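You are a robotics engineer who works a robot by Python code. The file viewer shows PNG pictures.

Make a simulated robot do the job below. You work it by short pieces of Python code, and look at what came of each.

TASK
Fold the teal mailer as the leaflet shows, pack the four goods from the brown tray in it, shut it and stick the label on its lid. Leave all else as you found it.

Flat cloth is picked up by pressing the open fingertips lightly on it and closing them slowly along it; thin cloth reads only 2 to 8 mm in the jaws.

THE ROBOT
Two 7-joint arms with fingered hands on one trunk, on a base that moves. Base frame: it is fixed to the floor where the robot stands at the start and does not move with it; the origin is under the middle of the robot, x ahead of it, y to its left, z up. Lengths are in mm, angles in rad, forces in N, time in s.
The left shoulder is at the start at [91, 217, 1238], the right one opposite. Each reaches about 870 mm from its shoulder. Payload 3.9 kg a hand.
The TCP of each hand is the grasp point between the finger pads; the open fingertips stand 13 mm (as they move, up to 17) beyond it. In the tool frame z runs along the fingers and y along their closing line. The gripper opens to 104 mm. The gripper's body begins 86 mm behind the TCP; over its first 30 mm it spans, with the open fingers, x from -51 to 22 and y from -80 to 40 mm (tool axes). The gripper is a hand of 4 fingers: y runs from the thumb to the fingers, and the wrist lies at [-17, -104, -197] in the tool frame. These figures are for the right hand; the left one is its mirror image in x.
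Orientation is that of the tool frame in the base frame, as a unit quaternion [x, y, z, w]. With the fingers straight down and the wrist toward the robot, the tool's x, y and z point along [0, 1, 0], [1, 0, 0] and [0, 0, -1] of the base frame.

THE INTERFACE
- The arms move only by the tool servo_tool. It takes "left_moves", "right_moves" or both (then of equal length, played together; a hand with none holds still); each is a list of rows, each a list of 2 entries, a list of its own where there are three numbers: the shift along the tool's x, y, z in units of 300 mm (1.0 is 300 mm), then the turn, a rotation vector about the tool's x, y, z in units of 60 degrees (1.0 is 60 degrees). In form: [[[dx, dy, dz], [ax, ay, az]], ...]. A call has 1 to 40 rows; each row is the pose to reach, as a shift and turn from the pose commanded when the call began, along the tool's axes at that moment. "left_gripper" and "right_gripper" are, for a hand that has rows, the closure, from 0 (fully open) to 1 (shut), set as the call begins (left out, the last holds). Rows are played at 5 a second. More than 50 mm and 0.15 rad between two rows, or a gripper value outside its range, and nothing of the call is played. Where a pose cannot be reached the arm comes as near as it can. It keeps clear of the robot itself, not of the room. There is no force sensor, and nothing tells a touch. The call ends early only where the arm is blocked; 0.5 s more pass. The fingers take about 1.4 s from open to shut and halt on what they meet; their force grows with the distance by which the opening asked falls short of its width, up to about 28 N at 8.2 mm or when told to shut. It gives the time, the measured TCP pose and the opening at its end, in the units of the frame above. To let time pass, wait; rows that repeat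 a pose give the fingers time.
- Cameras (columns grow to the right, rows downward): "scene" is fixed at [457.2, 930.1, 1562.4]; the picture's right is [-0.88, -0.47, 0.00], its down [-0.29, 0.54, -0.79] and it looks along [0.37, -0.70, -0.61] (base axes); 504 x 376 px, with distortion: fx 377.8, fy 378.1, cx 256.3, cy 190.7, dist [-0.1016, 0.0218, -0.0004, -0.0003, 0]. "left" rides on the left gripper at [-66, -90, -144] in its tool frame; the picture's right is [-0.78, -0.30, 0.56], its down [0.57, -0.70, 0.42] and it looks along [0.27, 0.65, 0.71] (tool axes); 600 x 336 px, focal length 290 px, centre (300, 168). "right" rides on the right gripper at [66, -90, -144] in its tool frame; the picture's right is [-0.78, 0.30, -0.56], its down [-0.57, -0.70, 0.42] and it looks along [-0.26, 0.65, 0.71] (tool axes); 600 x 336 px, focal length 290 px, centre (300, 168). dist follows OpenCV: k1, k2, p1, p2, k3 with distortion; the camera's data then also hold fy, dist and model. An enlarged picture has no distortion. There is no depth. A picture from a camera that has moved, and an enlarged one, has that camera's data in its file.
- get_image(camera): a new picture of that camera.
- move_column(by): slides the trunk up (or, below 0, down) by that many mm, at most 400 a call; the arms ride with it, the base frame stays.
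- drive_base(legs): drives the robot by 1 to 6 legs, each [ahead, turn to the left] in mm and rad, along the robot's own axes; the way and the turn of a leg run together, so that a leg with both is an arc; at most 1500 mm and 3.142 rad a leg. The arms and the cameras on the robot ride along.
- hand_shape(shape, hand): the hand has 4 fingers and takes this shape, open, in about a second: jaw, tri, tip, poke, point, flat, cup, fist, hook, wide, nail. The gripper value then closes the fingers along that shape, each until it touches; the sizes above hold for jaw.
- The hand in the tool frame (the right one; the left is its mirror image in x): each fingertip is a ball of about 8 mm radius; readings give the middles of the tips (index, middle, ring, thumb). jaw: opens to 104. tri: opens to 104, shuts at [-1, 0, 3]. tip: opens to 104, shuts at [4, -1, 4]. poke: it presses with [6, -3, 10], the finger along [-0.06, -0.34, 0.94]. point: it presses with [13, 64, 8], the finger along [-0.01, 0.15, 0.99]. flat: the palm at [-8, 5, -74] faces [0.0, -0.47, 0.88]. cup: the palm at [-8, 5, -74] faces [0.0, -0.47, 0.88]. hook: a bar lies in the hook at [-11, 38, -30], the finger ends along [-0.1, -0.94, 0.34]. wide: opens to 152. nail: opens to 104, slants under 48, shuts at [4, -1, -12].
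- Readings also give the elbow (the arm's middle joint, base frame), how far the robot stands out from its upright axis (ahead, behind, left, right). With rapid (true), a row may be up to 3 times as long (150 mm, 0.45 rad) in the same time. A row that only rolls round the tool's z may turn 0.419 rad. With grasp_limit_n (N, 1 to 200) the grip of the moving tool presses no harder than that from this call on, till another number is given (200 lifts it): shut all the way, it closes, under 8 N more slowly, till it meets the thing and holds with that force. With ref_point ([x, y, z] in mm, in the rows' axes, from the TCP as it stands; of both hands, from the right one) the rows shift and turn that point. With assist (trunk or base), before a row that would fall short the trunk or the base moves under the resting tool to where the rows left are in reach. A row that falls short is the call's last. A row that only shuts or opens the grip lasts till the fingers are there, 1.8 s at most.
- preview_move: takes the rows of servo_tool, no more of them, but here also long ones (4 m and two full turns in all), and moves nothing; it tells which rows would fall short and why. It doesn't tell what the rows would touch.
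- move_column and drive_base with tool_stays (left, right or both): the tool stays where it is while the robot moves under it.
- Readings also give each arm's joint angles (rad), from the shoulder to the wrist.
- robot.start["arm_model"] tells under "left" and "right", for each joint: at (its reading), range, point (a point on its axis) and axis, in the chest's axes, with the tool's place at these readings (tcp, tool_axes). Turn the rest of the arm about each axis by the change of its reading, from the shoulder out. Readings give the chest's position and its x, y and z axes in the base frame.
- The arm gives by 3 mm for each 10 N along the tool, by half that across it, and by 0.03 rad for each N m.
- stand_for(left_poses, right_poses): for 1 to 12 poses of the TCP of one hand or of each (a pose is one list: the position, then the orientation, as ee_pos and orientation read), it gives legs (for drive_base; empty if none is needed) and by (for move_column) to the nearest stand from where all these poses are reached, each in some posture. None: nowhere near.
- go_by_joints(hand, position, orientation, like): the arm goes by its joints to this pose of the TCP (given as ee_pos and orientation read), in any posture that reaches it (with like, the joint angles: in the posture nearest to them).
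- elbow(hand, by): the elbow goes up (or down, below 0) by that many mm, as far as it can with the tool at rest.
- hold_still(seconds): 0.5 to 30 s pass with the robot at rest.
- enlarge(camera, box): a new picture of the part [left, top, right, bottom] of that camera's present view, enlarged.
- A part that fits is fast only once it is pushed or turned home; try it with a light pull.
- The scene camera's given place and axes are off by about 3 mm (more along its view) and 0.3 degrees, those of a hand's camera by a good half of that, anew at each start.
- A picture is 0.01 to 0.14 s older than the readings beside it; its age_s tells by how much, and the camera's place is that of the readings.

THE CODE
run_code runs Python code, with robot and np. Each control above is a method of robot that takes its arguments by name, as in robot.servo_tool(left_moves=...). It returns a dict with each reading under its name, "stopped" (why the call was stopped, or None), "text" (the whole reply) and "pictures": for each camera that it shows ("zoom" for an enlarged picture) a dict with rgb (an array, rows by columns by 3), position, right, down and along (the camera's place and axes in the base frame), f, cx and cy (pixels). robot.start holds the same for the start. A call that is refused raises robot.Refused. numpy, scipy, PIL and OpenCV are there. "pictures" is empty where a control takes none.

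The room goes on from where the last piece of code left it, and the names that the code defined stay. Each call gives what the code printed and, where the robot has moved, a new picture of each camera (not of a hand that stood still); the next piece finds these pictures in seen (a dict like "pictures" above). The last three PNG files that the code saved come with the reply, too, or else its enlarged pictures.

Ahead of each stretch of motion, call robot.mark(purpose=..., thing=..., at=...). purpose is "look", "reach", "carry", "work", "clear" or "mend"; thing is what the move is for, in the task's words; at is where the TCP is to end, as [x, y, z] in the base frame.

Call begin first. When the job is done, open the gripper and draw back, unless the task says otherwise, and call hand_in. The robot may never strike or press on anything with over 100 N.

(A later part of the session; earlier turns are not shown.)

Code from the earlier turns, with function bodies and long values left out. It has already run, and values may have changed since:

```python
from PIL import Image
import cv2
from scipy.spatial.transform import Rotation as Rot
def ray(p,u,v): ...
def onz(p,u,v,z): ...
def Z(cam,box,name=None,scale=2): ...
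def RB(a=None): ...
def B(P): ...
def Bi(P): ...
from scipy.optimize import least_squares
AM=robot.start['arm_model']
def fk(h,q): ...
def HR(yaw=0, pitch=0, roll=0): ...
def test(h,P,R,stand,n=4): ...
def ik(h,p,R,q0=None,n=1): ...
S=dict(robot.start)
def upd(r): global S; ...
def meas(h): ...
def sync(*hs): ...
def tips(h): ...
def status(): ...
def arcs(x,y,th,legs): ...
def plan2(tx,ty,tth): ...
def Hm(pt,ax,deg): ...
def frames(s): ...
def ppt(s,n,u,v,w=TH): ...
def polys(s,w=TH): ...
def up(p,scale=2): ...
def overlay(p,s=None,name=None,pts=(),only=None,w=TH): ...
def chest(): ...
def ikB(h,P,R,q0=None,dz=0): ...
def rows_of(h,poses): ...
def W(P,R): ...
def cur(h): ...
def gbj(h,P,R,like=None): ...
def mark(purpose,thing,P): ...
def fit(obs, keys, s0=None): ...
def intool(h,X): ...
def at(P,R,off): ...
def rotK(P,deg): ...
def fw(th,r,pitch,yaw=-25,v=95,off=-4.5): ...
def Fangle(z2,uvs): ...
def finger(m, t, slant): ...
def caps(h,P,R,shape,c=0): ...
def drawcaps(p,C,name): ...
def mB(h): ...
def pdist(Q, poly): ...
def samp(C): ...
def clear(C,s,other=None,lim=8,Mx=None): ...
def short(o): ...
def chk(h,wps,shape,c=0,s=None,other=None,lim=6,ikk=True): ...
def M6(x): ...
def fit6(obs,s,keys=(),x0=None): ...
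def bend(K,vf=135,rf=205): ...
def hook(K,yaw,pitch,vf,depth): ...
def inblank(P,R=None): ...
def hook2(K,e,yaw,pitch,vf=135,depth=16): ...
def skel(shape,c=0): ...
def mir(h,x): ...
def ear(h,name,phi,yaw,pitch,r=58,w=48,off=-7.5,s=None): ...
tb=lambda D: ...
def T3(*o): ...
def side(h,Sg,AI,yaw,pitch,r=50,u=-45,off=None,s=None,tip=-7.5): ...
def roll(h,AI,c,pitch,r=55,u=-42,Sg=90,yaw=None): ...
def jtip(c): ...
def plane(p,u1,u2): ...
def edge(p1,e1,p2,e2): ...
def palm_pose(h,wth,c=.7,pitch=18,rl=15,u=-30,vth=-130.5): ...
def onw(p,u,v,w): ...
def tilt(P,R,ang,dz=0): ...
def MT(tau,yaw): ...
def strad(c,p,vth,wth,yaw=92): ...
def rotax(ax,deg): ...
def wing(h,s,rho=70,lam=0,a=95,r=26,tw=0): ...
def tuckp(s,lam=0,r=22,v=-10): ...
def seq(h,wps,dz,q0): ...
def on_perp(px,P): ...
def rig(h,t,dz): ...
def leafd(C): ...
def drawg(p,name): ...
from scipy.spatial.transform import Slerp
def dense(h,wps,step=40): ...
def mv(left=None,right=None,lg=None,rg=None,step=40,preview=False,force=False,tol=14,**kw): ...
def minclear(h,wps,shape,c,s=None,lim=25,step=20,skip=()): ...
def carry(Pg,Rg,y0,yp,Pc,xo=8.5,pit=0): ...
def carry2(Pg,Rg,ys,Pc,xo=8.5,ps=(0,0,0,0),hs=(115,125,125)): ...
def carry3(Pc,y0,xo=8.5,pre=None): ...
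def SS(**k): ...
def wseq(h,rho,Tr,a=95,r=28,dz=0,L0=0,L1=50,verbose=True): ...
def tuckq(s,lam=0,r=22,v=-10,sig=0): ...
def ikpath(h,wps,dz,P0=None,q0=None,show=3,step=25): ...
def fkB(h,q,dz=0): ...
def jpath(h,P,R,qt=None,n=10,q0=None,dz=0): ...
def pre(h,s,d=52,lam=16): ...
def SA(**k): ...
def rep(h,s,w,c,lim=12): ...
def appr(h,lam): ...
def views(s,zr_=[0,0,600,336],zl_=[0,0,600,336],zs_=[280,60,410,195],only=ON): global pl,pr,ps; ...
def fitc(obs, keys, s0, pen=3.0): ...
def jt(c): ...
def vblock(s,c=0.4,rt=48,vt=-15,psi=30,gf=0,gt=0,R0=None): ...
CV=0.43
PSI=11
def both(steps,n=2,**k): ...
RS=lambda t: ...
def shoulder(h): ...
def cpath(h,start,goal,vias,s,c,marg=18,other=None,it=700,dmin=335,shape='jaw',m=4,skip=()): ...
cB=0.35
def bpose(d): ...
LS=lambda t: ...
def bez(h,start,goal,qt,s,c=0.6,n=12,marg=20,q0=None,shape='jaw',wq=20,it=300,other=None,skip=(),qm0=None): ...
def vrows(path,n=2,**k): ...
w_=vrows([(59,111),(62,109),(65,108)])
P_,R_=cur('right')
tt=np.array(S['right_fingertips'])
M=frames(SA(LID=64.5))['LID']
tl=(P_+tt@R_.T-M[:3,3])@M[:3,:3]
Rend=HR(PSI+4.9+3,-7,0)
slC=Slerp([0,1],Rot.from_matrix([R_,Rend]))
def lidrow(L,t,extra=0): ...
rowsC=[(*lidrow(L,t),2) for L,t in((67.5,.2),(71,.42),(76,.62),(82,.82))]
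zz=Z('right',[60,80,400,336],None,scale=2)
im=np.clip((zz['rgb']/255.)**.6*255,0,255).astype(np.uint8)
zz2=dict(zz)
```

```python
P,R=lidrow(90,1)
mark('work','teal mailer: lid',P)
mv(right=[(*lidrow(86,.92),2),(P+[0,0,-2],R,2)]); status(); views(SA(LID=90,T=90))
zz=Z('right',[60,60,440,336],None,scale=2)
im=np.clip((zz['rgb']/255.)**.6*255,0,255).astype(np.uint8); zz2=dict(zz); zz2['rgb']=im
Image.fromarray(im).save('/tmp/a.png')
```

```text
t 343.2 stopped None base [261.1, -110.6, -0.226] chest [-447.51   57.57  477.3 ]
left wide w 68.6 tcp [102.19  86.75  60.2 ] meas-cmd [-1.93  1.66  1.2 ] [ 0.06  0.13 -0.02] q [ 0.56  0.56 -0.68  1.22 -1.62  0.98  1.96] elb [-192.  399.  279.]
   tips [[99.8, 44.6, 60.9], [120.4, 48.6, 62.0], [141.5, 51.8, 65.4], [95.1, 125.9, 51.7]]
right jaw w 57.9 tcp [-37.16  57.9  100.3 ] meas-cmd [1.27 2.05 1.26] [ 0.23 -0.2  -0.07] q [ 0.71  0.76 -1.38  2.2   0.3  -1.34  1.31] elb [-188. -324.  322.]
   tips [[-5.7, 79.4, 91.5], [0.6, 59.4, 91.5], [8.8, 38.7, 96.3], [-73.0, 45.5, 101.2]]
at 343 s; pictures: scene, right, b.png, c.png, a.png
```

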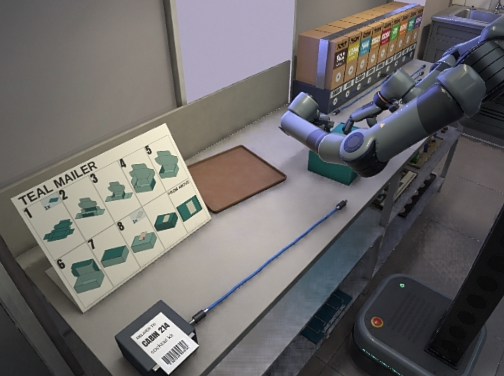

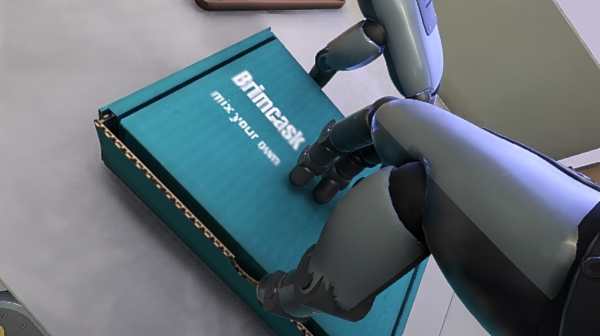

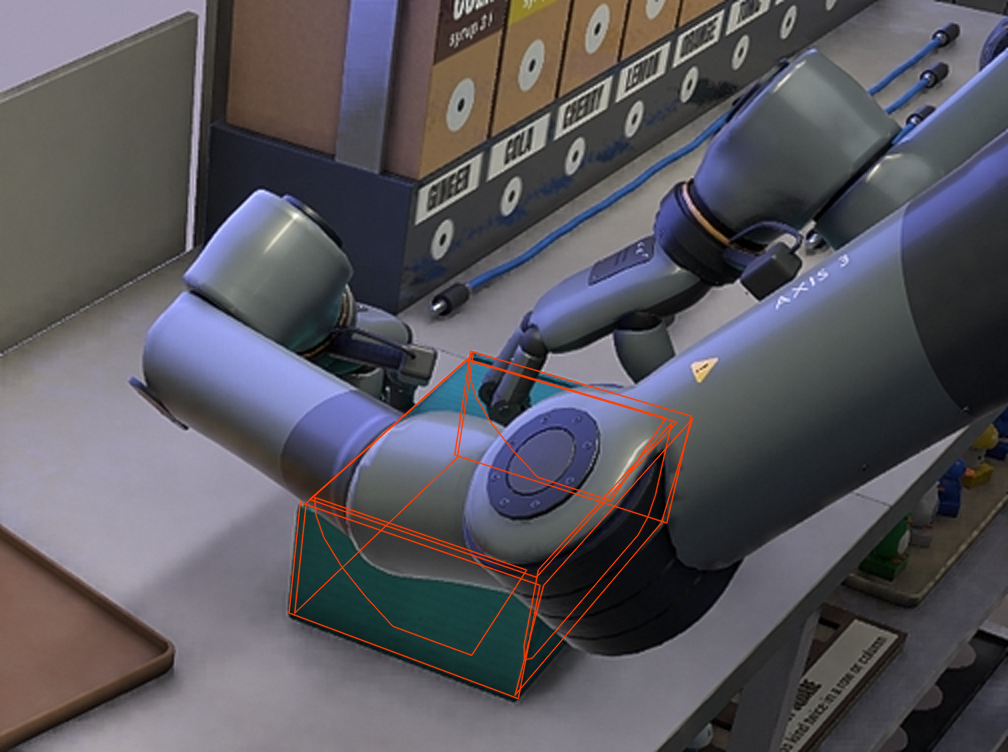

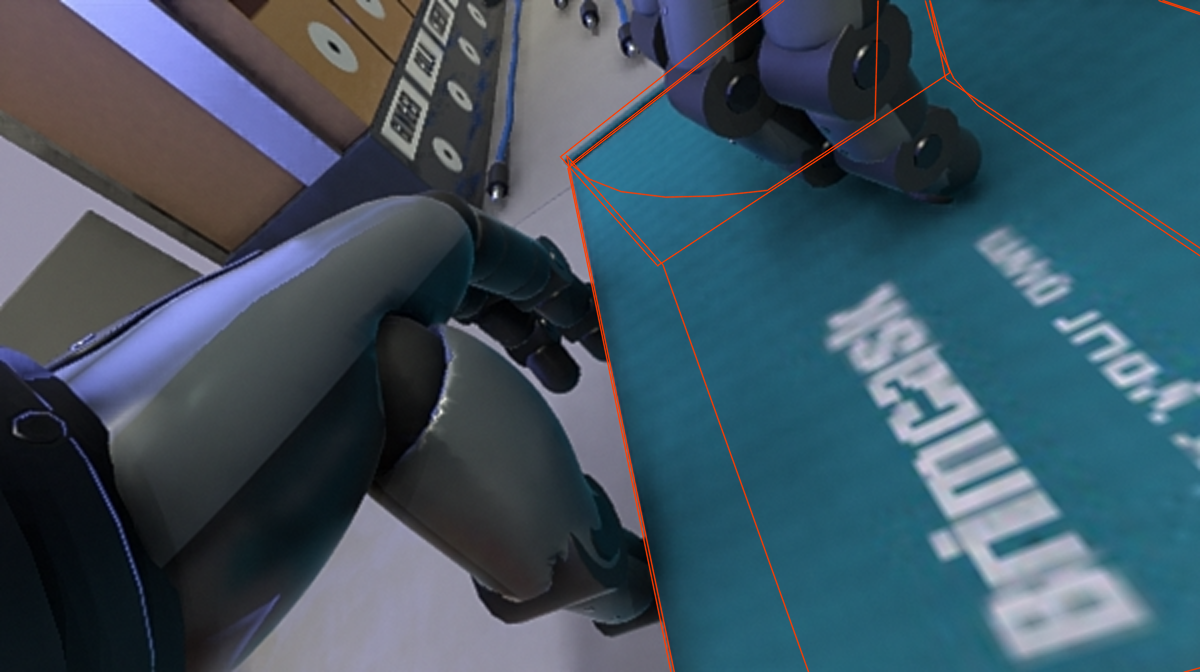

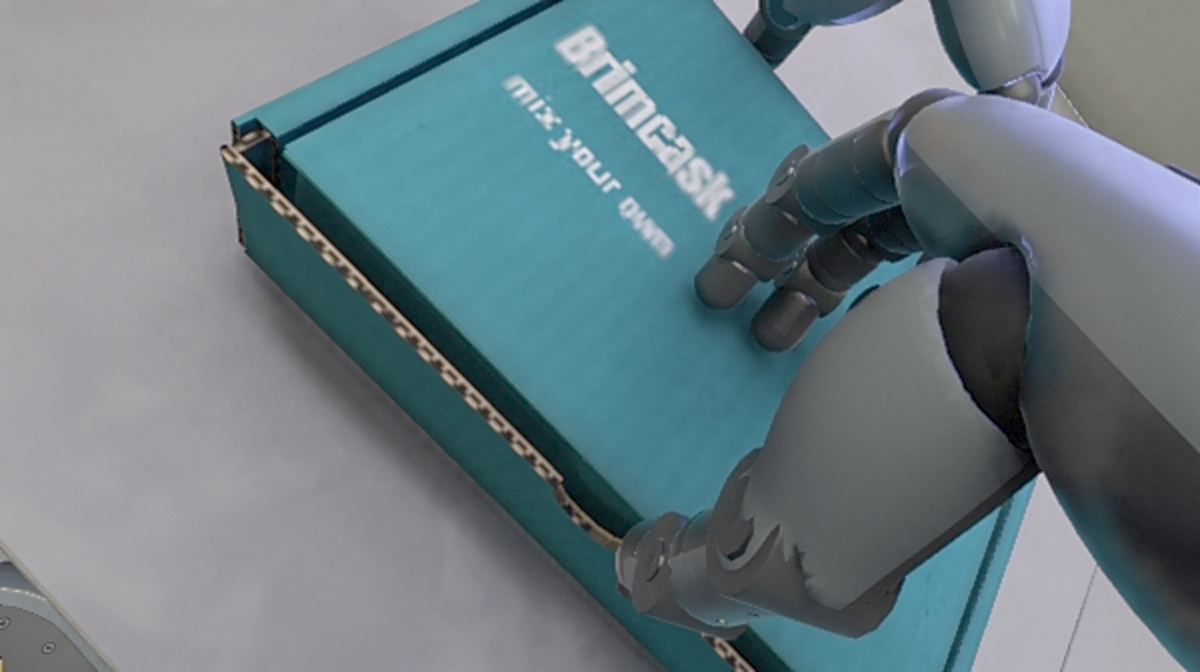

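```python
mv(right=[(P+[0,0,-5],R,2)]); print(mB('right')[0],tips('right').round(1).tolist())
zz=Z('right',[60,60,440,336],None,scale=2); Image.fromarray(np.clip((zz['rgb']/255.)**.6*255,0,255).astype(np.uint8)).save('/tmp/b.png')
mark('clear','teal mailer: lid',P+[0,0,30])
mv(right=[(P+[0,0,6],R,2),(P+[0,0,30],R,2)]); status()
zz=Z('right',[60,60,440,336],None,scale=2); Image.fromarray(np.clip((zz['rgb']/255.)**.6*255,0,255).astype(np.uint8)).save('/tmp/a.png')
zl=Z('left',[240,0,600,336],None,scale=2); Image.fromarray(zl['rgb']).save('/tmp/c.png')
```

```text
[-36.07  56.6   97.4 ] [[-4.7, 78.2, 88.6], [1.5, 57.7, 89.2], [9.9, 37.5, 93.4], [-71.9, 44.1, 98.3]]
t 345.1 stopped None base [261.1, -110.6, -0.226] chest [-447.66   57.34  476.  ]
left wide w 71.9 tcp [102.19  86.75  60.3 ] meas-cmd [-1.93  1.66  1.3 ] [ 0.06  0.13 -0.02] q [ 0.56  0.57 -0.68  1.22 -1.62  0.98  1.96] elb [-191.  401.  279.]
   tips [[98.9, 43.8, 61.1], [120.3, 46.5, 62.2], [141.5, 51.8, 65.5], [94.2, 129.2, 51.8]]
right jaw w 59.1 tcp [-34.68  57.3  132.  ] meas-cmd [3.75 1.46 0.96] [ 0.29 -0.1  -0.07] q [ 0.76  0.78 -1.34  2.27  0.38 -1.41  1.3 ] elb [-178. -327.  332.]
   tips [[-3.2, 78.8, 123.1], [3.4, 58.4, 123.6], [11.3, 38.1, 127.9], [-70.5, 44.9, 132.9]]
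at 345 s; pictures: scene, right, left, b.png, a.png, c.png
```

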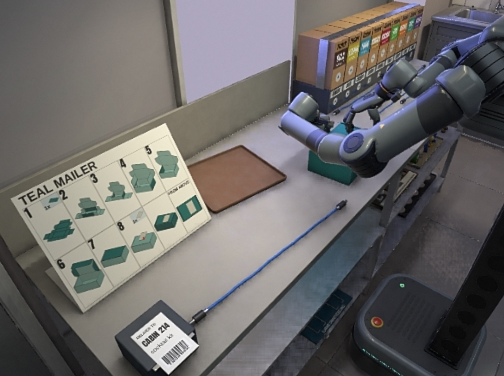

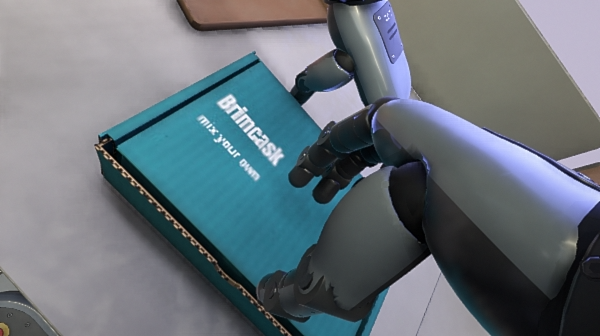

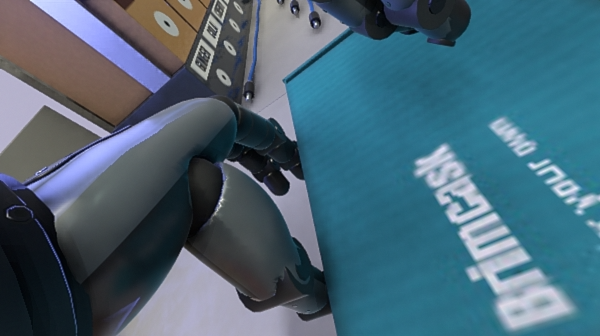

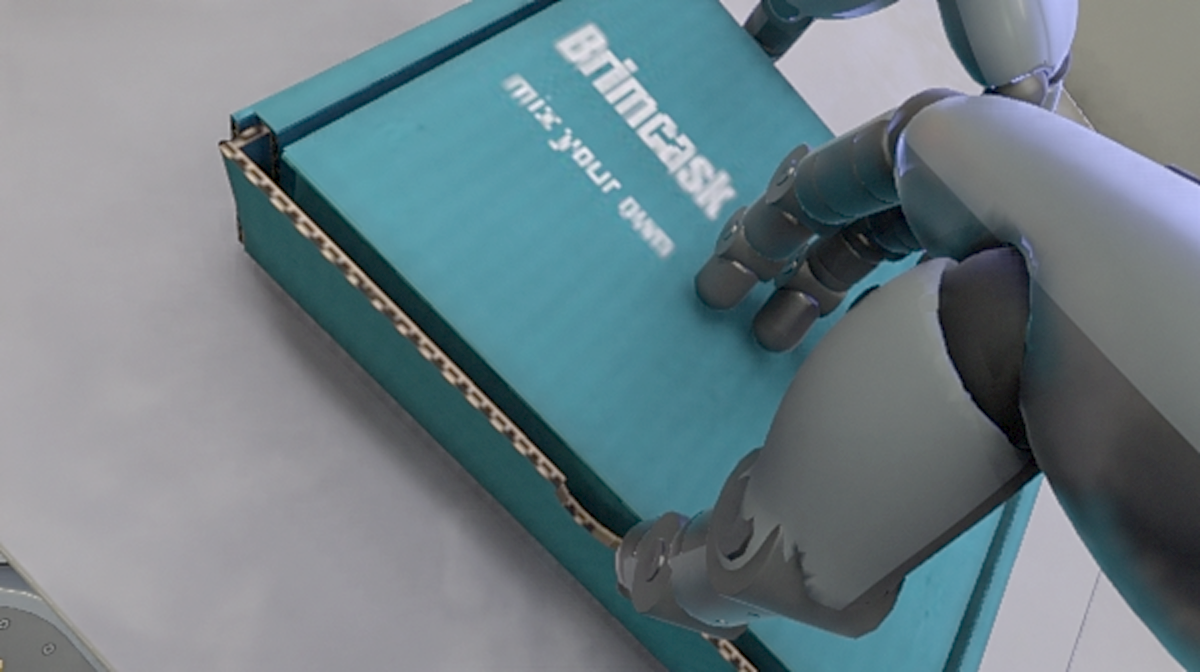

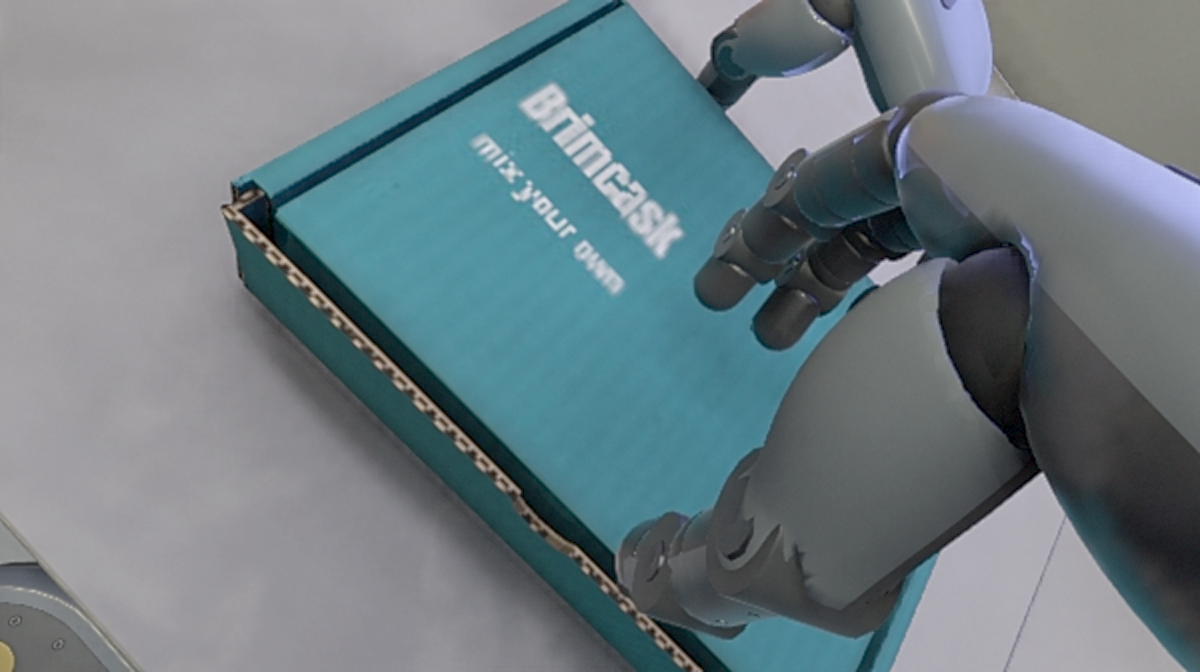

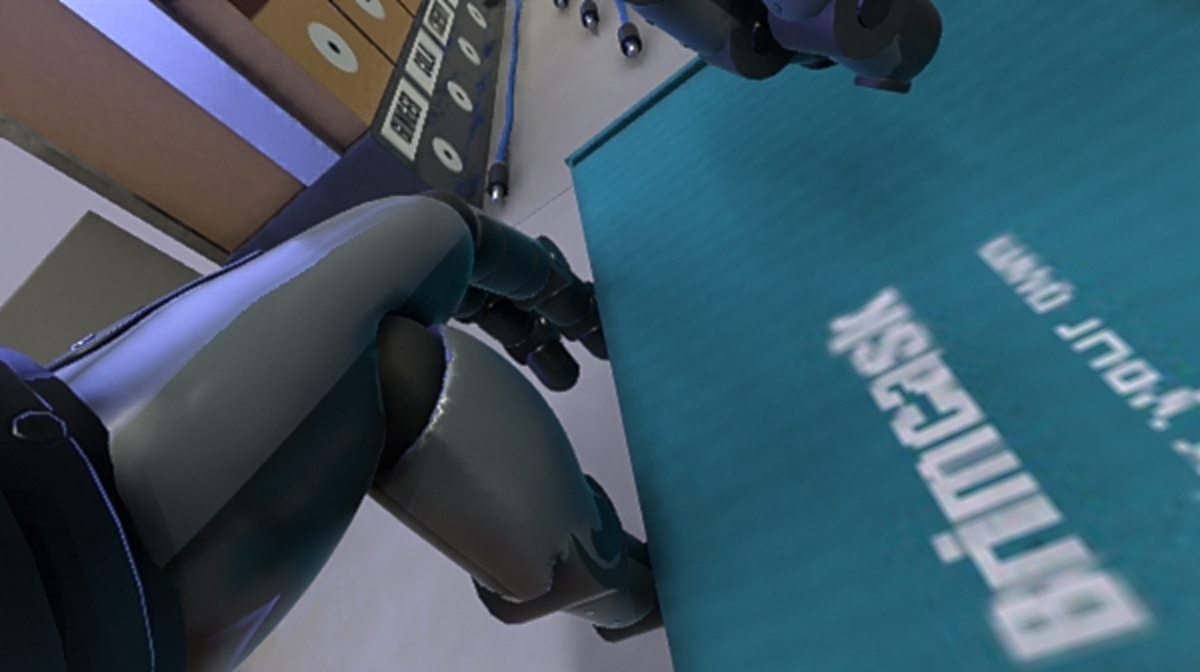

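```python
za=Z('scene',[170,190,208,226],'/tmp/a.png',scale=2)
zb=Z('scene',[105,290,220,376],'/tmp/b.png',scale=2)
zc=Z('scene',[130,200,185,256],'/tmp/c.png',scale=2)
```

```text
at 345 s; pictures: a.png, b.png, c.png
```

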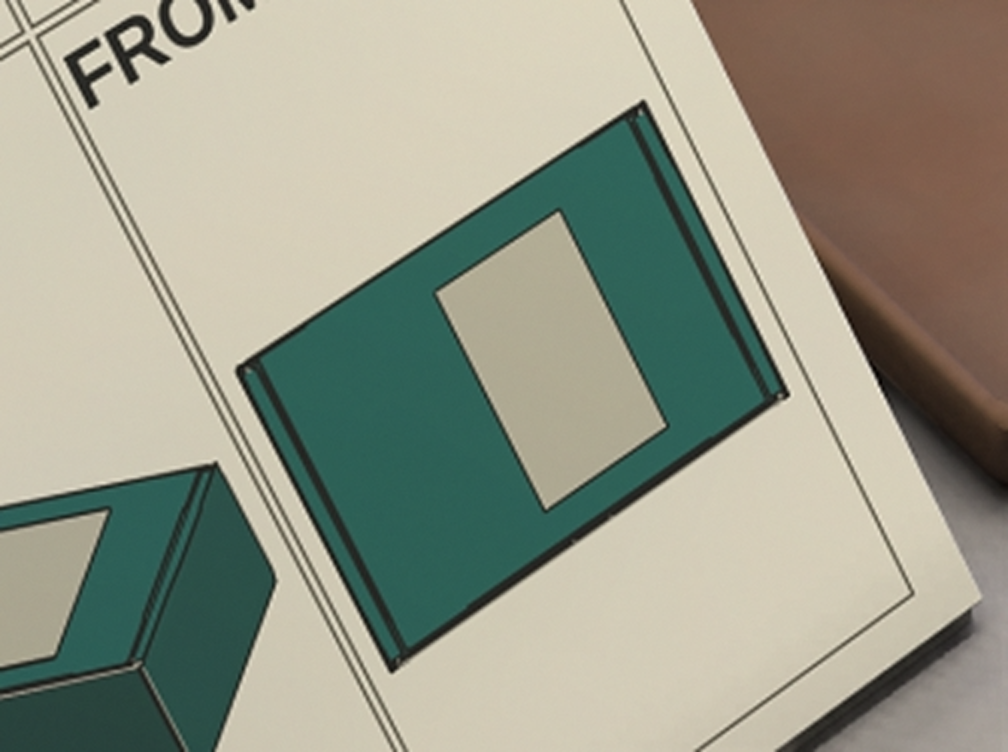

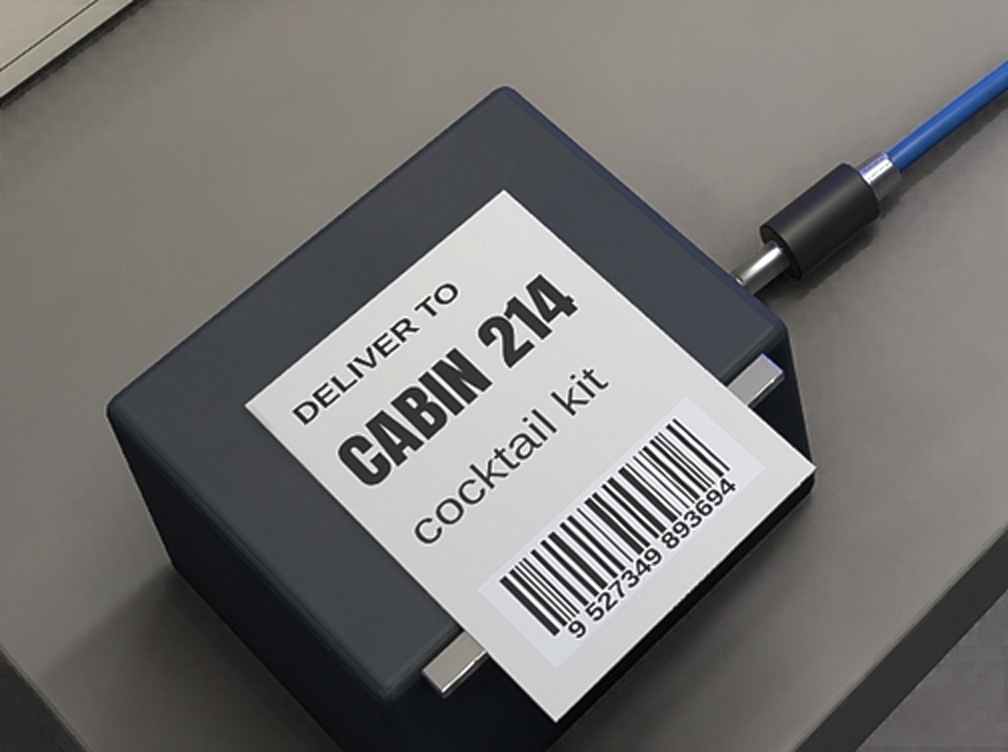

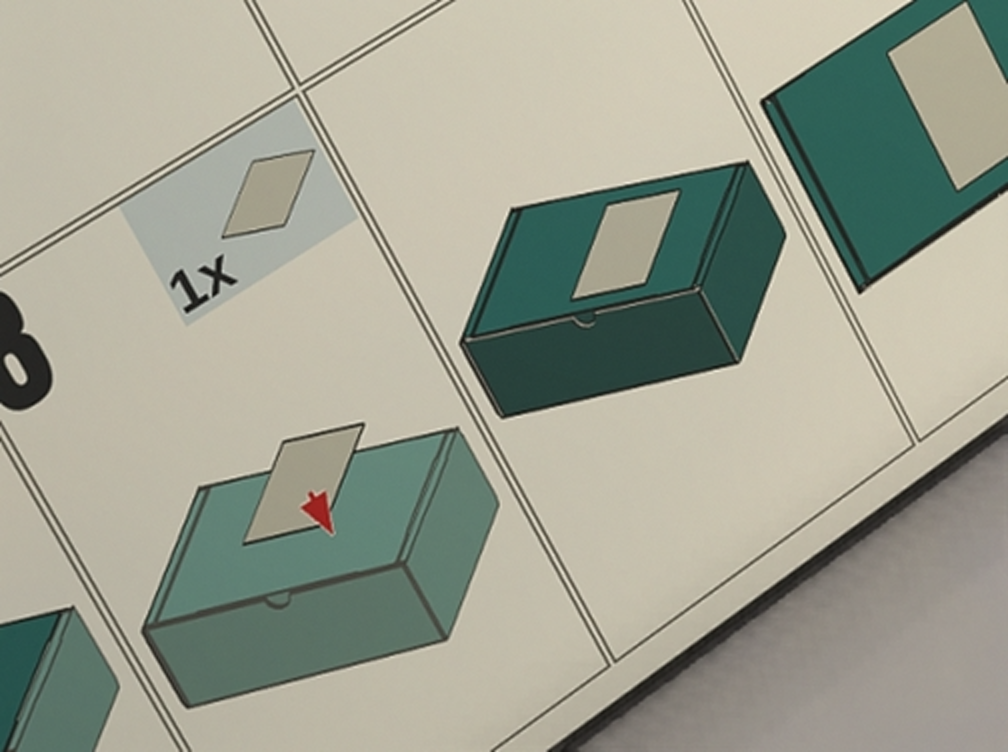

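```python
Hh=cv2.getPerspectiveTransform(np.float32([(238,369),(644,102),(787,396),(391,671)]),np.float32([(78,123),(78,-123),(-78,-123),(-78,123)]))
lab=cv2.perspectiveTransform(np.float32([[(435,292),(560,210),(668,426),(545,511)]]),Hh)[0]; print(lab.round(1),lab.mean(0))
# dispenser height from its vertical edge: top corner (108,408), foot (173,566)
foot=onz(zb,173,566,822); o,d=ray(zb,109,410)
A=np.c_[d[:2]]; t=np.linalg.lstsq(A,(foot-o)[:2],rcond=None)[0][0]; top=o+d*t; print(Bi(foot),Bi(top))
foot2=onz(zb,816,490,822); o,d=ray(zb,783,325); t=np.linalg.lstsq(np.c_[d[:2]],(foot2-o)[:2],rcond=None)[0][0]; print(Bi(foot2),Bi(o+d*t))
for hz in(75,85,95,105):
    Lc=[Bi(onz(zb,*p,822+hz)) for p in[(245,406),(504,190),(817,466),(556,722)]]
    print(hz,np.round(Lc,1).tolist(),[round(float(np.linalg.norm(Lc[i]-Lc[(i+1)%4])),1) for i in range(4)])
```

```text
[[ 57.5  17.8]
 [ 57.2 -58.5]
 [-57.1 -59.3]
 [-57.2  17.4]] [  0.1  -20.65]
[ -8.71 995.6    0.  ] [ -8.92 994.78  70.81]
[-116.78  878.58    0.  ] [-116.38  879.18   75.32]
75 [[-35.3, 974.4, 75.0], [-35.4, 898.6, 75.0], [-148.8, 898.4, 75.0], [-148.9, 974.7, 75.0]] [75.9, 113.4, 76.3, 113.6]
85 [[-41.9, 976.6, 85.0], [-42.0, 901.8, 85.0], [-153.7, 901.7, 85.0], [-153.8, 976.8, 85.0]] [74.7, 111.7, 75.2, 111.9]
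95 [[-48.5, 978.7, 95.0], [-48.6, 905.1, 95.0], [-158.6, 904.9, 95.0], [-158.7, 978.9, 95.0]] [73.6, 110.0, 74.0, 110.2]
105 [[-55.1, 980.8, 105.0], [-55.2, 908.4, 105.0], [-163.5, 908.2, 105.0], [-163.5, 981.0, 105.0]] [72.4, 108.3, 72.9, 108.4]
at 345 s; pictures: none, as the robot has not moved
```

```python
for hz in(68,71,74):
    print(hz,[Bi(onz(zb,*p,822+hz)).round(1).tolist() for p in[(423,672),(441,692),(762,352),(782,371),(388,697),(781,325),(505,88)]])
zd=Z('scene',[145,345,185,376],'/tmp/a.png',scale=2)
ze=Z('scene',[180,320,210,352],'/tmp/b.png',scale=2)
print(S['trunk travel left (down, up)'],S['stands out'])
def pq(P,R):
    p,Q=W(np.array(P,float),R); return [float(a) for a in p]+[float(a) for a in Rot.from_matrix(Q).as_quat()]
pick=[pq((-138,936,74),HR(0,85)),pq((-185,936,74),HR(0,85)),pq((-138,936,120),HR(0,75))]
place=[pq((-33,35,108),HR(4.9,68)),pq((-33,35,150),HR(4.9,75)),pq((-80,35,115),HR(4.9,68))]
for nm,kw in(('Lpick',dict(left_poses=pick)),('Rpick',dict(right_poses=pick)),('Lplace',dict(left_poses=place)),('Rplace',dict(right_poses=place)),('Lboth',dict(left_poses=pick+place)),('Rboth',dict(right_poses=pick+place))):
    try: r=robot.stand_for(**kw); print(nm,r['text'])
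    except Exception as e: print(nm,e)
```

```text
68 [[-114.4, 985.1, 68.0], [-121.0, 985.3, 68.0], [-113.9, 884.7, 68.0], [-121.3, 885.0, 68.0], [-113.0, 993.4, 68.0], [-112.1, 876.9, 68.0], [-6.8, 876.9, 68.0]]
71 [[-116.0, 985.7, 71.0], [-122.6, 985.9, 71.0], [-115.5, 885.7, 71.0], [-122.9, 886.0, 71.0], [-114.7, 994.0, 71.0], [-113.7, 878.0, 71.0], [-8.8, 877.9, 71.0]]
74 [[-117.6, 986.2, 74.0], [-124.2, 986.4, 74.0], [-117.1, 886.8, 74.0], [-124.4, 887.0, 74.0], [-116.3, 994.5, 74.0], [-115.3, 879.0, 74.0], [-10.9, 879.0, 74.0]]
[-752.0, 188.0] [606.0, 240.0, 425.0, 444.0]
Lpick legs: [[0.0, -1.571], [-225.0, 0.0], [0.0, 1.571]]
by: -300.0
Rpick legs: [[0.0, -1.461], [-679.2, 0.0], [0.0, 1.461]]
by: -200.0
Lplace legs: []
by: 0.0
Rplace legs: []
by: 0.0
Lboth legs: [[0.0, -1.25], [-237.2, 0.0], [0.0, 0.988]]
by: -500.0
Rboth legs: [[0.0, -1.326], [-618.5, 0.0], [0.0, 1.588]]
by: -300.0
at 345 s; pictures: scene, a.png, b.png
```

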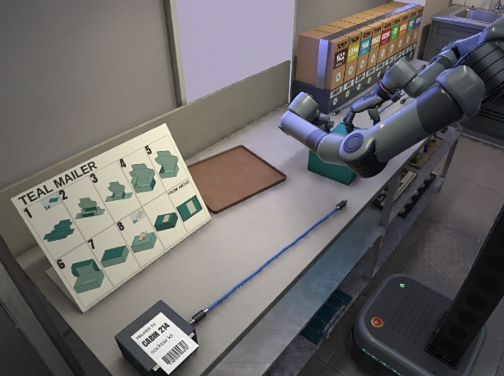

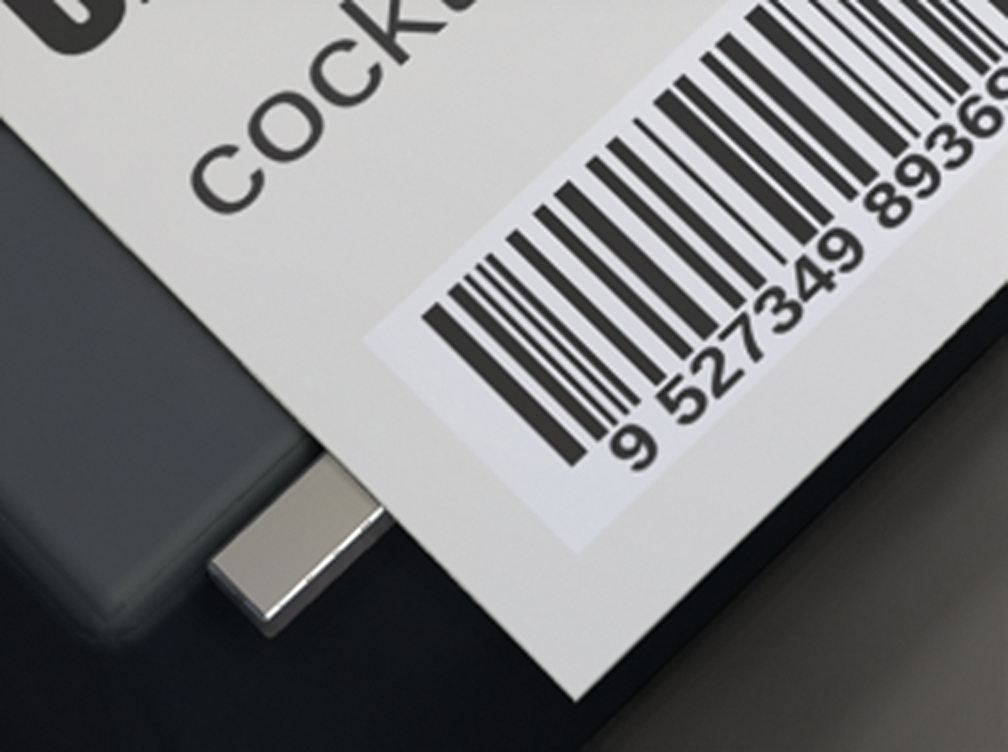

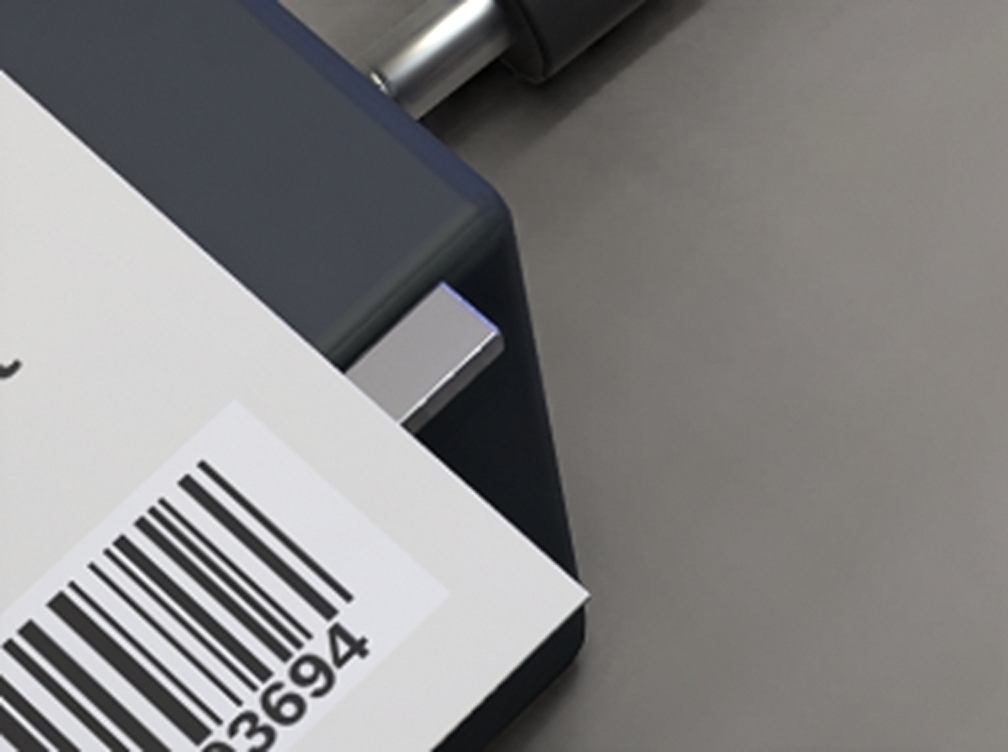

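```python
c0,C0=chest(); CB=RB().T@C0; print(Bi(c0),CB.round(3),Bi([*S['robot x, y, heading'][:2],0]))
def ikS(h,P,R,stand,q0,cw):
    u,v,hd=stand; C=Rot.from_euler('z',hd,degrees=True).as_matrix(); c=np.array([u,v,cw],float)
    m=AM[h]; lo,hi=np.array(m['range']).T; p=C.T@(np.array(P,float)-c); Rr=C.T@R; q0=np.array(q0,float)
    def f(q):
        Pq,Rq,pts=fk(h,q); return np.r_[(Pq-p),200*Rot.from_matrix(Rq@Rr.T).as_rotvec(),0.3*(q-q0),20*np.maximum(0,q-hi+.35),20*np.maximum(0,lo+.35-q)]
    s=least_squares(f,np.clip(q0,lo+.02,hi-.02),bounds=(lo+.01,hi-.01),max_nfev=50); q=s.x
    pts=fk(h,q)[2]@C.T+c
    return round(float(np.linalg.norm(s.fun[:6])),1),round(float(np.minimum(q-lo,hi-q).min()),2),np.round(q,1).tolist(),pts[3].round().tolist()
seeds=[[.5,.8,-1.5,1.5,-1.5,-1.2,2.3],[0,.8,-.5,1.5,1.5,1.2,-.8],[.3,.5,-.3,1.6,-1.5,-1.2,1.0]]
def bestik(h,P,R,stand,cw): return sorted([ikS(h,P,R,stand,q,cw) for q in seeds],key=lambda r:(r[0]>1.5,-r[1] if r[0]<=1.5 else r[0]))[0]
for u,v in((-520,300),(-520,400),(-600,350),(-600,450)):
    for hd in(-20,0,20):
        for cw in(200,330):
            print('pick',u,v,hd,cw,bestik('left',(-136,936,74),HR(0,80),(u,v,hd),cw))
```

```text
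[-447.66   57.34  476.  ] [[ 1.    0.01  0.  ]
 [-0.01  1.    0.  ]
 [-0.    0.    1.  ]] [-447.5    56.55 -822.  ]
pick -520 300 -20 200 (0.0, 0.54, [-0.6, 0.3, 1.2, 1.4, -0.3, 1.0, 1.2], [-499.0, 643.0, -17.0])
pick -520 300 -20 330 (0.6, 0.17, [-1.0, 1.3, -0.4, 1.3, 1.5, 1.8, 0.3], [-418.0, 776.0, 302.0])
pick -520 300 0 200 (0.0, 0.35, [-0.8, 0.9, 0.5, 1.7, 0.6, 0.9, 0.6], [-614.0, 739.0, 84.0])
pick -520 300 0 330 (0.0, 0.49, [-0.5, 1.4, -0.5, 1.4, 1.3, 1.5, 0.2], [-504.0, 806.0, 285.0])
pick -520 300 20 200 (0.0, 0.95, [-0.0, 0.6, 0.4, 1.5, -0.4, 0.8, 1.2], [-568.0, 691.0, -42.0])
pick -520 300 20 330 (0.0, 0.84, [0.0, 0.4, 0.3, 1.1, -0.4, 1.1, 0.9], [-535.0, 671.0, 74.0])
pick -520 400 -20 200 (0.0, 0.45, [-0.7, 0.1, 1.1, 1.9, -0.3, 0.9, 1.2], [-545.0, 671.0, -28.0])
pick -520 400 -20 330 (0.8, 0.01, [-1.0, 1.6, -0.6, 1.7, 1.6, 2.0, -0.1], [-367.0, 878.0, 349.0])
pick -520 400 0 200 (0.0, 0.35, [-0.8, 0.6, 0.5, 2.0, 0.3, 0.7, 0.6], [-644.0, 770.0, 32.0])
pick -520 400 0 330 (0.0, 0.45, [-0.7, 1.5, -0.4, 1.8, 1.4, 1.5, -0.1], [-519.0, 906.0, 310.0])
pick -520 400 20 200 (0.0, 0.71, [-0.2, 0.4, 0.3, 1.8, -0.6, 0.7, 1.2], [-597.0, 726.0, -67.0])
pick -520 400 20 330 (0.0, 0.76, [-0.1, 1.3, -0.7, 1.8, 1.1, 1.1, -0.1], [-614.0, 892.0, 228.0])
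pick -600 350 -20 200 (0.0, 0.65, [-0.5, 0.3, 1.1, 1.6, -0.4, 0.9, 1.2], [-551.0, 677.0, -39.0])
pick -600 350 -20 330 (0.2, 0.28, [-0.9, 1.5, -0.5, 1.5, 1.6, 1.7, 0.1], [-449.0, 828.0, 319.0])
pick -600 350 0 200 (0.0, 0.35, [-0.8, 1.2, 0.3, 1.8, 1.1, 0.9, 0.1], [-652.0, 833.0, 138.0])
pick -600 350 0 330 (0.0, 0.69, [-0.4, 1.4, -0.5, 1.5, 1.3, 1.3, 0.0], [-566.0, 854.0, 264.0])
pick -600 350 20 200 (0.0, 0.83, [0.1, 0.4, 0.3, 1.5, -0.5, 0.7, 1.1], [-598.0, 723.0, -55.0])
pick -600 350 20 330 (0.0, 0.97, [0.2, 1.1, -0.8, 1.4, 1.1, 1.0, 0.1], [-624.0, 840.0, 192.0])
pick -600 450 -20 200 (0.0, 0.35, [-0.8, 0.2, 0.7, 2.0, 0.0, 0.6, 0.7], [-635.0, 757.0, -4.0])
pick -600 450 -20 330 (0.5, 0.17, [-0.9, 1.6, -0.5, 1.9, 1.7, 1.8, -0.2], [-426.0, 926.0, 348.0])
pick -600 450 0 200 (0.0, 0.35, [-0.8, 0.9, 0.3, 2.2, 1.1, 0.6, -0.1], [-686.0, 896.0, 87.0])
pick -600 450 0 330 (0.0, 0.65, [-0.5, 1.4, -0.4, 1.9, 1.4, 1.3, -0.3], [-585.0, 952.0, 266.0])
pick -600 450 20 200 (0.0, 0.68, [-0.0, 0.3, 0.2, 1.8, -0.6, 0.5, 1.1], [-625.0, 766.0, -78.0])
pick -600 450 20 330 (0.0, 0.77, [0.1, 1.1, -0.8, 1.7, 1.2, 1.0, -0.2], [-650.0, 933.0, 185.0])
at 345 s; pictures: none, as the robot has not moved
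```

```python
for u,v in((-510,200),(-510,250),(-510,300)):
    for hd in(15,0):
        print('pick',u,v,hd,bestik('left',(-136,936,74),HR(0,80),(u,v,hd),300))
    for hd in(0,-15,-30,-45):
        print('   place',u,v,hd,bestik('left',(-33,35,108),HR(4.9,68),(u,v,hd),300),'| press',ikS('right',(55,40,92),HR(70,15),(u,v,hd),[1.3,1.0,-1.9,1.4,-.5,.7,1.5],300))
```

```text
pick -510 200 15 (0.0, 0.7, [0.1, 1.2, -0.7, 0.9, 0.9, 1.3, 0.6], [-517.0, 698.0, 179.0])
pick -510 200 0 (0.0, 0.48, [-0.3, 1.4, -0.7, 1.0, 1.3, 1.5, 0.5], [-466.0, 702.0, 224.0])
   place -510 200 0 (0.0, 0.37, [0.5, -0.0, -1.3, 1.4, -1.3, -1.6, 1.6], [-290.0, 372.0, 53.0]) | press (0.0, 0.81, [1.4, 1.4, -1.7, 1.7, -0.3, 0.6, 1.7], [-272.0, -264.0, 359.0])
   place -510 200 -15 (0.0, 0.42, [0.1, 0.0, -1.0, 2.0, 1.5, 1.3, -2.0], [-348.0, 366.0, 13.0]) | press (0.0, 0.84, [1.5, 1.0, -1.7, 1.4, -0.3, 0.7, 1.7], [-285.0, -249.0, 340.0])
   place -510 200 -30 (0.0, 0.53, [0.1, 0.2, -0.9, 1.8, -1.7, -1.5, 1.5], [-294.0, 365.0, 13.0]) | press (0.0, 0.84, [1.6, 0.5, -1.7, 1.1, -0.3, 0.9, 1.6], [-307.0, -206.0, 321.0])
   place -510 200 -45 (0.0, 0.43, [-0.1, 0.3, -0.7, 2.0, -1.7, -1.6, 1.5], [-261.0, 369.0, 19.0]) | press (0.0, 0.35, [1.7, -0.1, -1.9, 0.5, -0.0, 1.1, 1.5], [-326.0, -114.0, 297.0])
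pick -510 250 15 (0.0, 0.92, [-0.0, 0.7, 0.3, 1.1, -0.1, 1.1, 0.9], [-535.0, 670.0, 80.0])
pick -510 250 0 (0.0, 0.48, [-0.5, 1.5, -0.5, 1.3, 1.4, 1.5, 0.3], [-489.0, 758.0, 263.0])
   place -510 250 0 (0.2, 0.27, [0.7, -0.1, -1.3, 1.6, 1.9, 1.7, -1.8], [-258.0, 386.0, 84.0]) | press (0.0, 0.83, [1.4, 1.5, -1.7, 1.7, -0.3, 0.7, 1.6], [-290.0, -224.0, 360.0])
   place -510 250 -15 (0.0, 0.35, [0.5, 0.0, -1.2, 1.4, -1.4, -1.7, 1.5], [-250.0, 373.0, 50.0]) | press (0.0, 0.85, [1.5, 1.0, -1.7, 1.4, -0.3, 0.8, 1.6], [-301.0, -212.0, 338.0])
   place -510 250 -30 (0.0, 0.45, [0.2, 0.0, -0.9, 1.6, -1.7, -1.5, 1.5], [-287.0, 367.0, 16.0]) | press (0.0, 0.84, [1.5, 0.6, -1.7, 1.0, -0.3, 1.0, 1.6], [-316.0, -168.0, 318.0])
   place -510 250 -45 (0.0, 0.42, [0.0, 0.2, -0.7, 1.8, -1.7, -1.6, 1.4], [-256.0, 368.0, 13.0]) | press (0.6, 0.33, [1.7, -0.1, -2.2, 0.4, 0.3, 1.2, 1.4], [-327.0, -63.0, 292.0])
pick -510 300 15 (0.0, 0.93, [-0.1, 0.5, 0.4, 1.3, -0.3, 1.0, 0.9], [-554.0, 679.0, 54.0])
pick -510 300 0 (0.0, 0.46, [-0.7, 1.5, -0.4, 1.5, 1.4, 1.5, 0.2], [-498.0, 809.0, 290.0])
   place -510 300 0 (0.7, 0.1, [0.8, -0.3, -1.3, 1.4, 2.0, 1.7, -1.8], [-255.0, 385.0, 114.0]) | press (0.0, 0.82, [1.3, 1.5, -1.7, 1.6, -0.2, 0.8, 1.5], [-303.0, -180.0, 360.0])
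   place -510 300 -15 (0.1, 0.3, [0.6, -0.1, -1.1, 1.6, 1.8, 1.7, -1.9], [-246.0, 385.0, 66.0]) | press (0.0, 0.85, [1.4, 1.1, -1.7, 1.3, -0.3, 0.9, 1.5], [-312.0, -171.0, 335.0])
   place -510 300 -30 (0.0, 0.35, [0.4, 0.0, -1.0, 1.4, -1.5, -1.7, 1.5], [-242.0, 372.0, 37.0]) | press (0.0, 0.83, [1.5, 0.6, -1.7, 0.9, -0.3, 1.1, 1.5], [-322.0, -125.0, 314.0])
   place -510 300 -45 (0.0, 0.46, [0.1, 0.1, -0.7, 2.0, 1.4, 1.5, -2.0], [-268.0, 378.0, 13.0]) | press (8.1, 0.24, [1.6, -0.0, -2.3, 0.3, 0.4, 1.3, 1.4], [-332.0, -26.0, 285.0])
at 345 s; pictures: none, as the robot has not moved
```

```python
ST=(-510,205,0)
for cw in(220,280,340,400):
    a=ikS('left',(-136,936,74),HR(0,80),ST,[-.3,1.2,-.5,1.1,1.0,1.4,.5],cw)
    m=ikS('left',(-130,450,170),HR(0,75),ST,a[2],cw)
    b=ikS('left',(-33,35,108),HR(4.9,68),ST,[.5,0,-1.3,1.6,1.8,1.6,-1.5],cw)
    print(cw,a,'\n    mid',m,'\n    ',b)
for qt in([0.3,0.9,-0.6,1.7,0.6,0.9,0.3],[0.5,0.8,-0.5,1.6,0.2,0.9,0.5],[0.5,0.7,-0.4,1.5,0.0,1.0,0.7]):
    P,R=fkB('left',qt); c,C=chest(); print(P.round(),'z',R[:,2].round(2),'y',R[:,1].round(2),Bi(fk('left',np.array(qt))[2][3]@C.T+c).round())
```

```text
220 (0.0, 0.41, [-0.7, 1.4, -0.1, 1.2, 1.2, 1.4, 0.5], [-516.0, 709.0, 197.0]) 
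    mid (40.0, 0.01, [-0.8, -0.4, -0.0, 2.5, -1.1, 0.6, 1.1], [-596.0, 301.0, 5.0]) 
     (0.0, 0.37, [0.6, -0.0, -1.2, 1.9, 1.9, 1.6, -2.1], [-259.0, 373.0, -7.0])
280 (0.0, 0.58, [-0.5, 1.3, -0.3, 1.1, 1.1, 1.4, 0.5], [-494.0, 705.0, 209.0]) 
    mid (6.5, 0.01, [-1.0, -0.4, -0.2, 2.5, -1.0, 0.6, 0.9], [-631.0, 285.0, 103.0]) 
     (0.0, 0.4, [0.6, -0.0, -1.2, 1.8, 1.9, 1.6, -2.0], [-272.0, 383.0, 43.0])
340 (0.0, 0.5, [-0.2, 1.1, -0.5, 0.7, 1.0, 1.5, 0.6], [-457.0, 686.0, 208.0]) 
    mid (0.9, 0.09, [-1.0, -0.1, -0.3, 2.4, -0.5, 0.5, 0.4], [-668.0, 350.0, 163.0]) 
     (0.0, 0.4, [0.5, -0.0, -1.3, 1.7, 1.8, 1.6, -1.8], [-284.0, 384.0, 95.0])
400 (12.9, 0.33, [0.1, 1.0, -1.3, 0.4, 1.6, 1.7, 0.7], [-399.0, 659.0, 227.0]) 
    mid (0.5, 0.16, [-1.0, -0.1, -0.3, 2.3, -0.3, 0.6, 0.2], [-664.0, 367.0, 213.0]) 
     (0.0, 0.37, [0.5, -0.0, -1.4, 1.5, 1.8, 1.6, -1.6], [-297.0, 377.0, 149.0])
[168. 219. 381.] z [ 0.68 -0.73  0.09] y [-0.13  0.    0.99] [-268.  488.  302.]
[171. 168. 479.] z [ 0.57 -0.81  0.12] y [-0.4  -0.14  0.91] [-214.  461.  309.]
[167. 174. 478.] z [ 0.51 -0.85  0.12] y [-0.4  -0.11  0.91] [-208.  440.  294.]
at 345 s; pictures: none, as the robot has not moved
```

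```python
sB=SA(LID=90,T=90,K=89)
TL=(np.array([135,385,385.]),HR(10,78)); TR=(np.array([70,-215,370.]),HR(60,10))
for seed in([0.3,0.5,0,2.0,0,0.7,0],[0.5,1.0,-0.7,2.0,1.0,0.7,-0.5],[0.5,0.5,-0.5,2.0,-1.0,0.7,1.5]):
    print(ikB('left',*TL,seed))
print(ikB('right',*TR,S['right_joint angles']),ikB('right',*TR,[1.4,1.4,-1.7,1.7,-.3,.6,1.7]))
# whole left chain at the new stand
q=[-.4,1.2,-.3,1.0,1.1,1.4,.5]
for P,R in[((-136,936,74),HR(0,80)),((-170,900,150),HR(5,75)),((-90,780,200),HR(15,75)),((20,620,215),HR(15,75)),((72,500,215),HR(10,75)),((70,350,205),HR(5,72)),((30,180,185),HR(5,70)),((-33,35,150),HR(4.9,68))]:
    r=ikS('left',P,R,ST,q,305); q=r[2]; print(P,r)
```

```text
(0.0, array([-0.11, -0.1 ,  0.1 ,  2.18, -0.15, -0.05,  0.05]), array([-377.,  253.,  187.]), array([-79., 364., 324.]))
(0.0, array([-0.01,  1.47, -0.32,  2.36,  2.26,  1.15, -1.16]), array([-343.,  566.,  439.]), array([-79., 364., 324.]))
(0.0, array([-0.07, -0.19,  0.26,  2.03, -1.15,  0.18,  1.04]), array([-365.,  233.,  189.]), array([-79., 364., 324.]))
(0.1, array([ 0.39,  1.54, -0.1 ,  2.02,  2.07, -1.09, -0.53]), array([-313., -451.,  482.]), array([  16., -342.,  545.])) (0.0, array([ 1.52,  1.8 , -1.67,  1.8 , -0.55,  0.87,  1.96]), array([-314., -437.,  574.]), array([  16., -342.,  545.]))
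(-136, 936, 74) (0.0, 0.58, [-0.4, 1.2, -0.3, 0.9, 1.0, 1.4, 0.6], [-486.0, 697.0, 204.0])
(-170, 900, 150) (0.0, 0.35, [-0.8, 0.9, 0.5, 1.5, 0.5, 0.9, 0.7], [-607.0, 639.0, 185.0])
(-90, 780, 200) (0.0, 0.4, [-0.6, 0.4, 0.6, 2.1, 0.2, 0.2, 0.5], [-590.0, 551.0, 85.0])
(20, 620, 215) (0.0, 0.35, [-0.2, 0.1, 0.3, 2.2, -0.6, -0.0, 0.8], [-482.0, 459.0, 19.0])
(72, 500, 215) (0.5, 0.3, [-0.1, -0.1, 0.1, 2.1, -1.1, -0.0, 1.0], [-443.0, 400.0, 16.0])
(70, 350, 205) (0.0, 0.35, [-0.1, -0.1, -0.3, 2.0, -1.6, -0.3, 1.4], [-452.0, 406.0, 16.0])
(30, 180, 185) (0.0, 0.35, [-0.0, -0.1, -0.7, 1.9, -1.7, -0.8, 1.4], [-419.0, 393.0, 17.0])
(-33, 35, 150) (0.0, 0.35, [0.6, -0.1, -1.3, 1.5, -1.3, -1.6, 1.5], [-279.0, 369.0, 66.0])
at 345 s; pictures: none, as the robot has not moved
```

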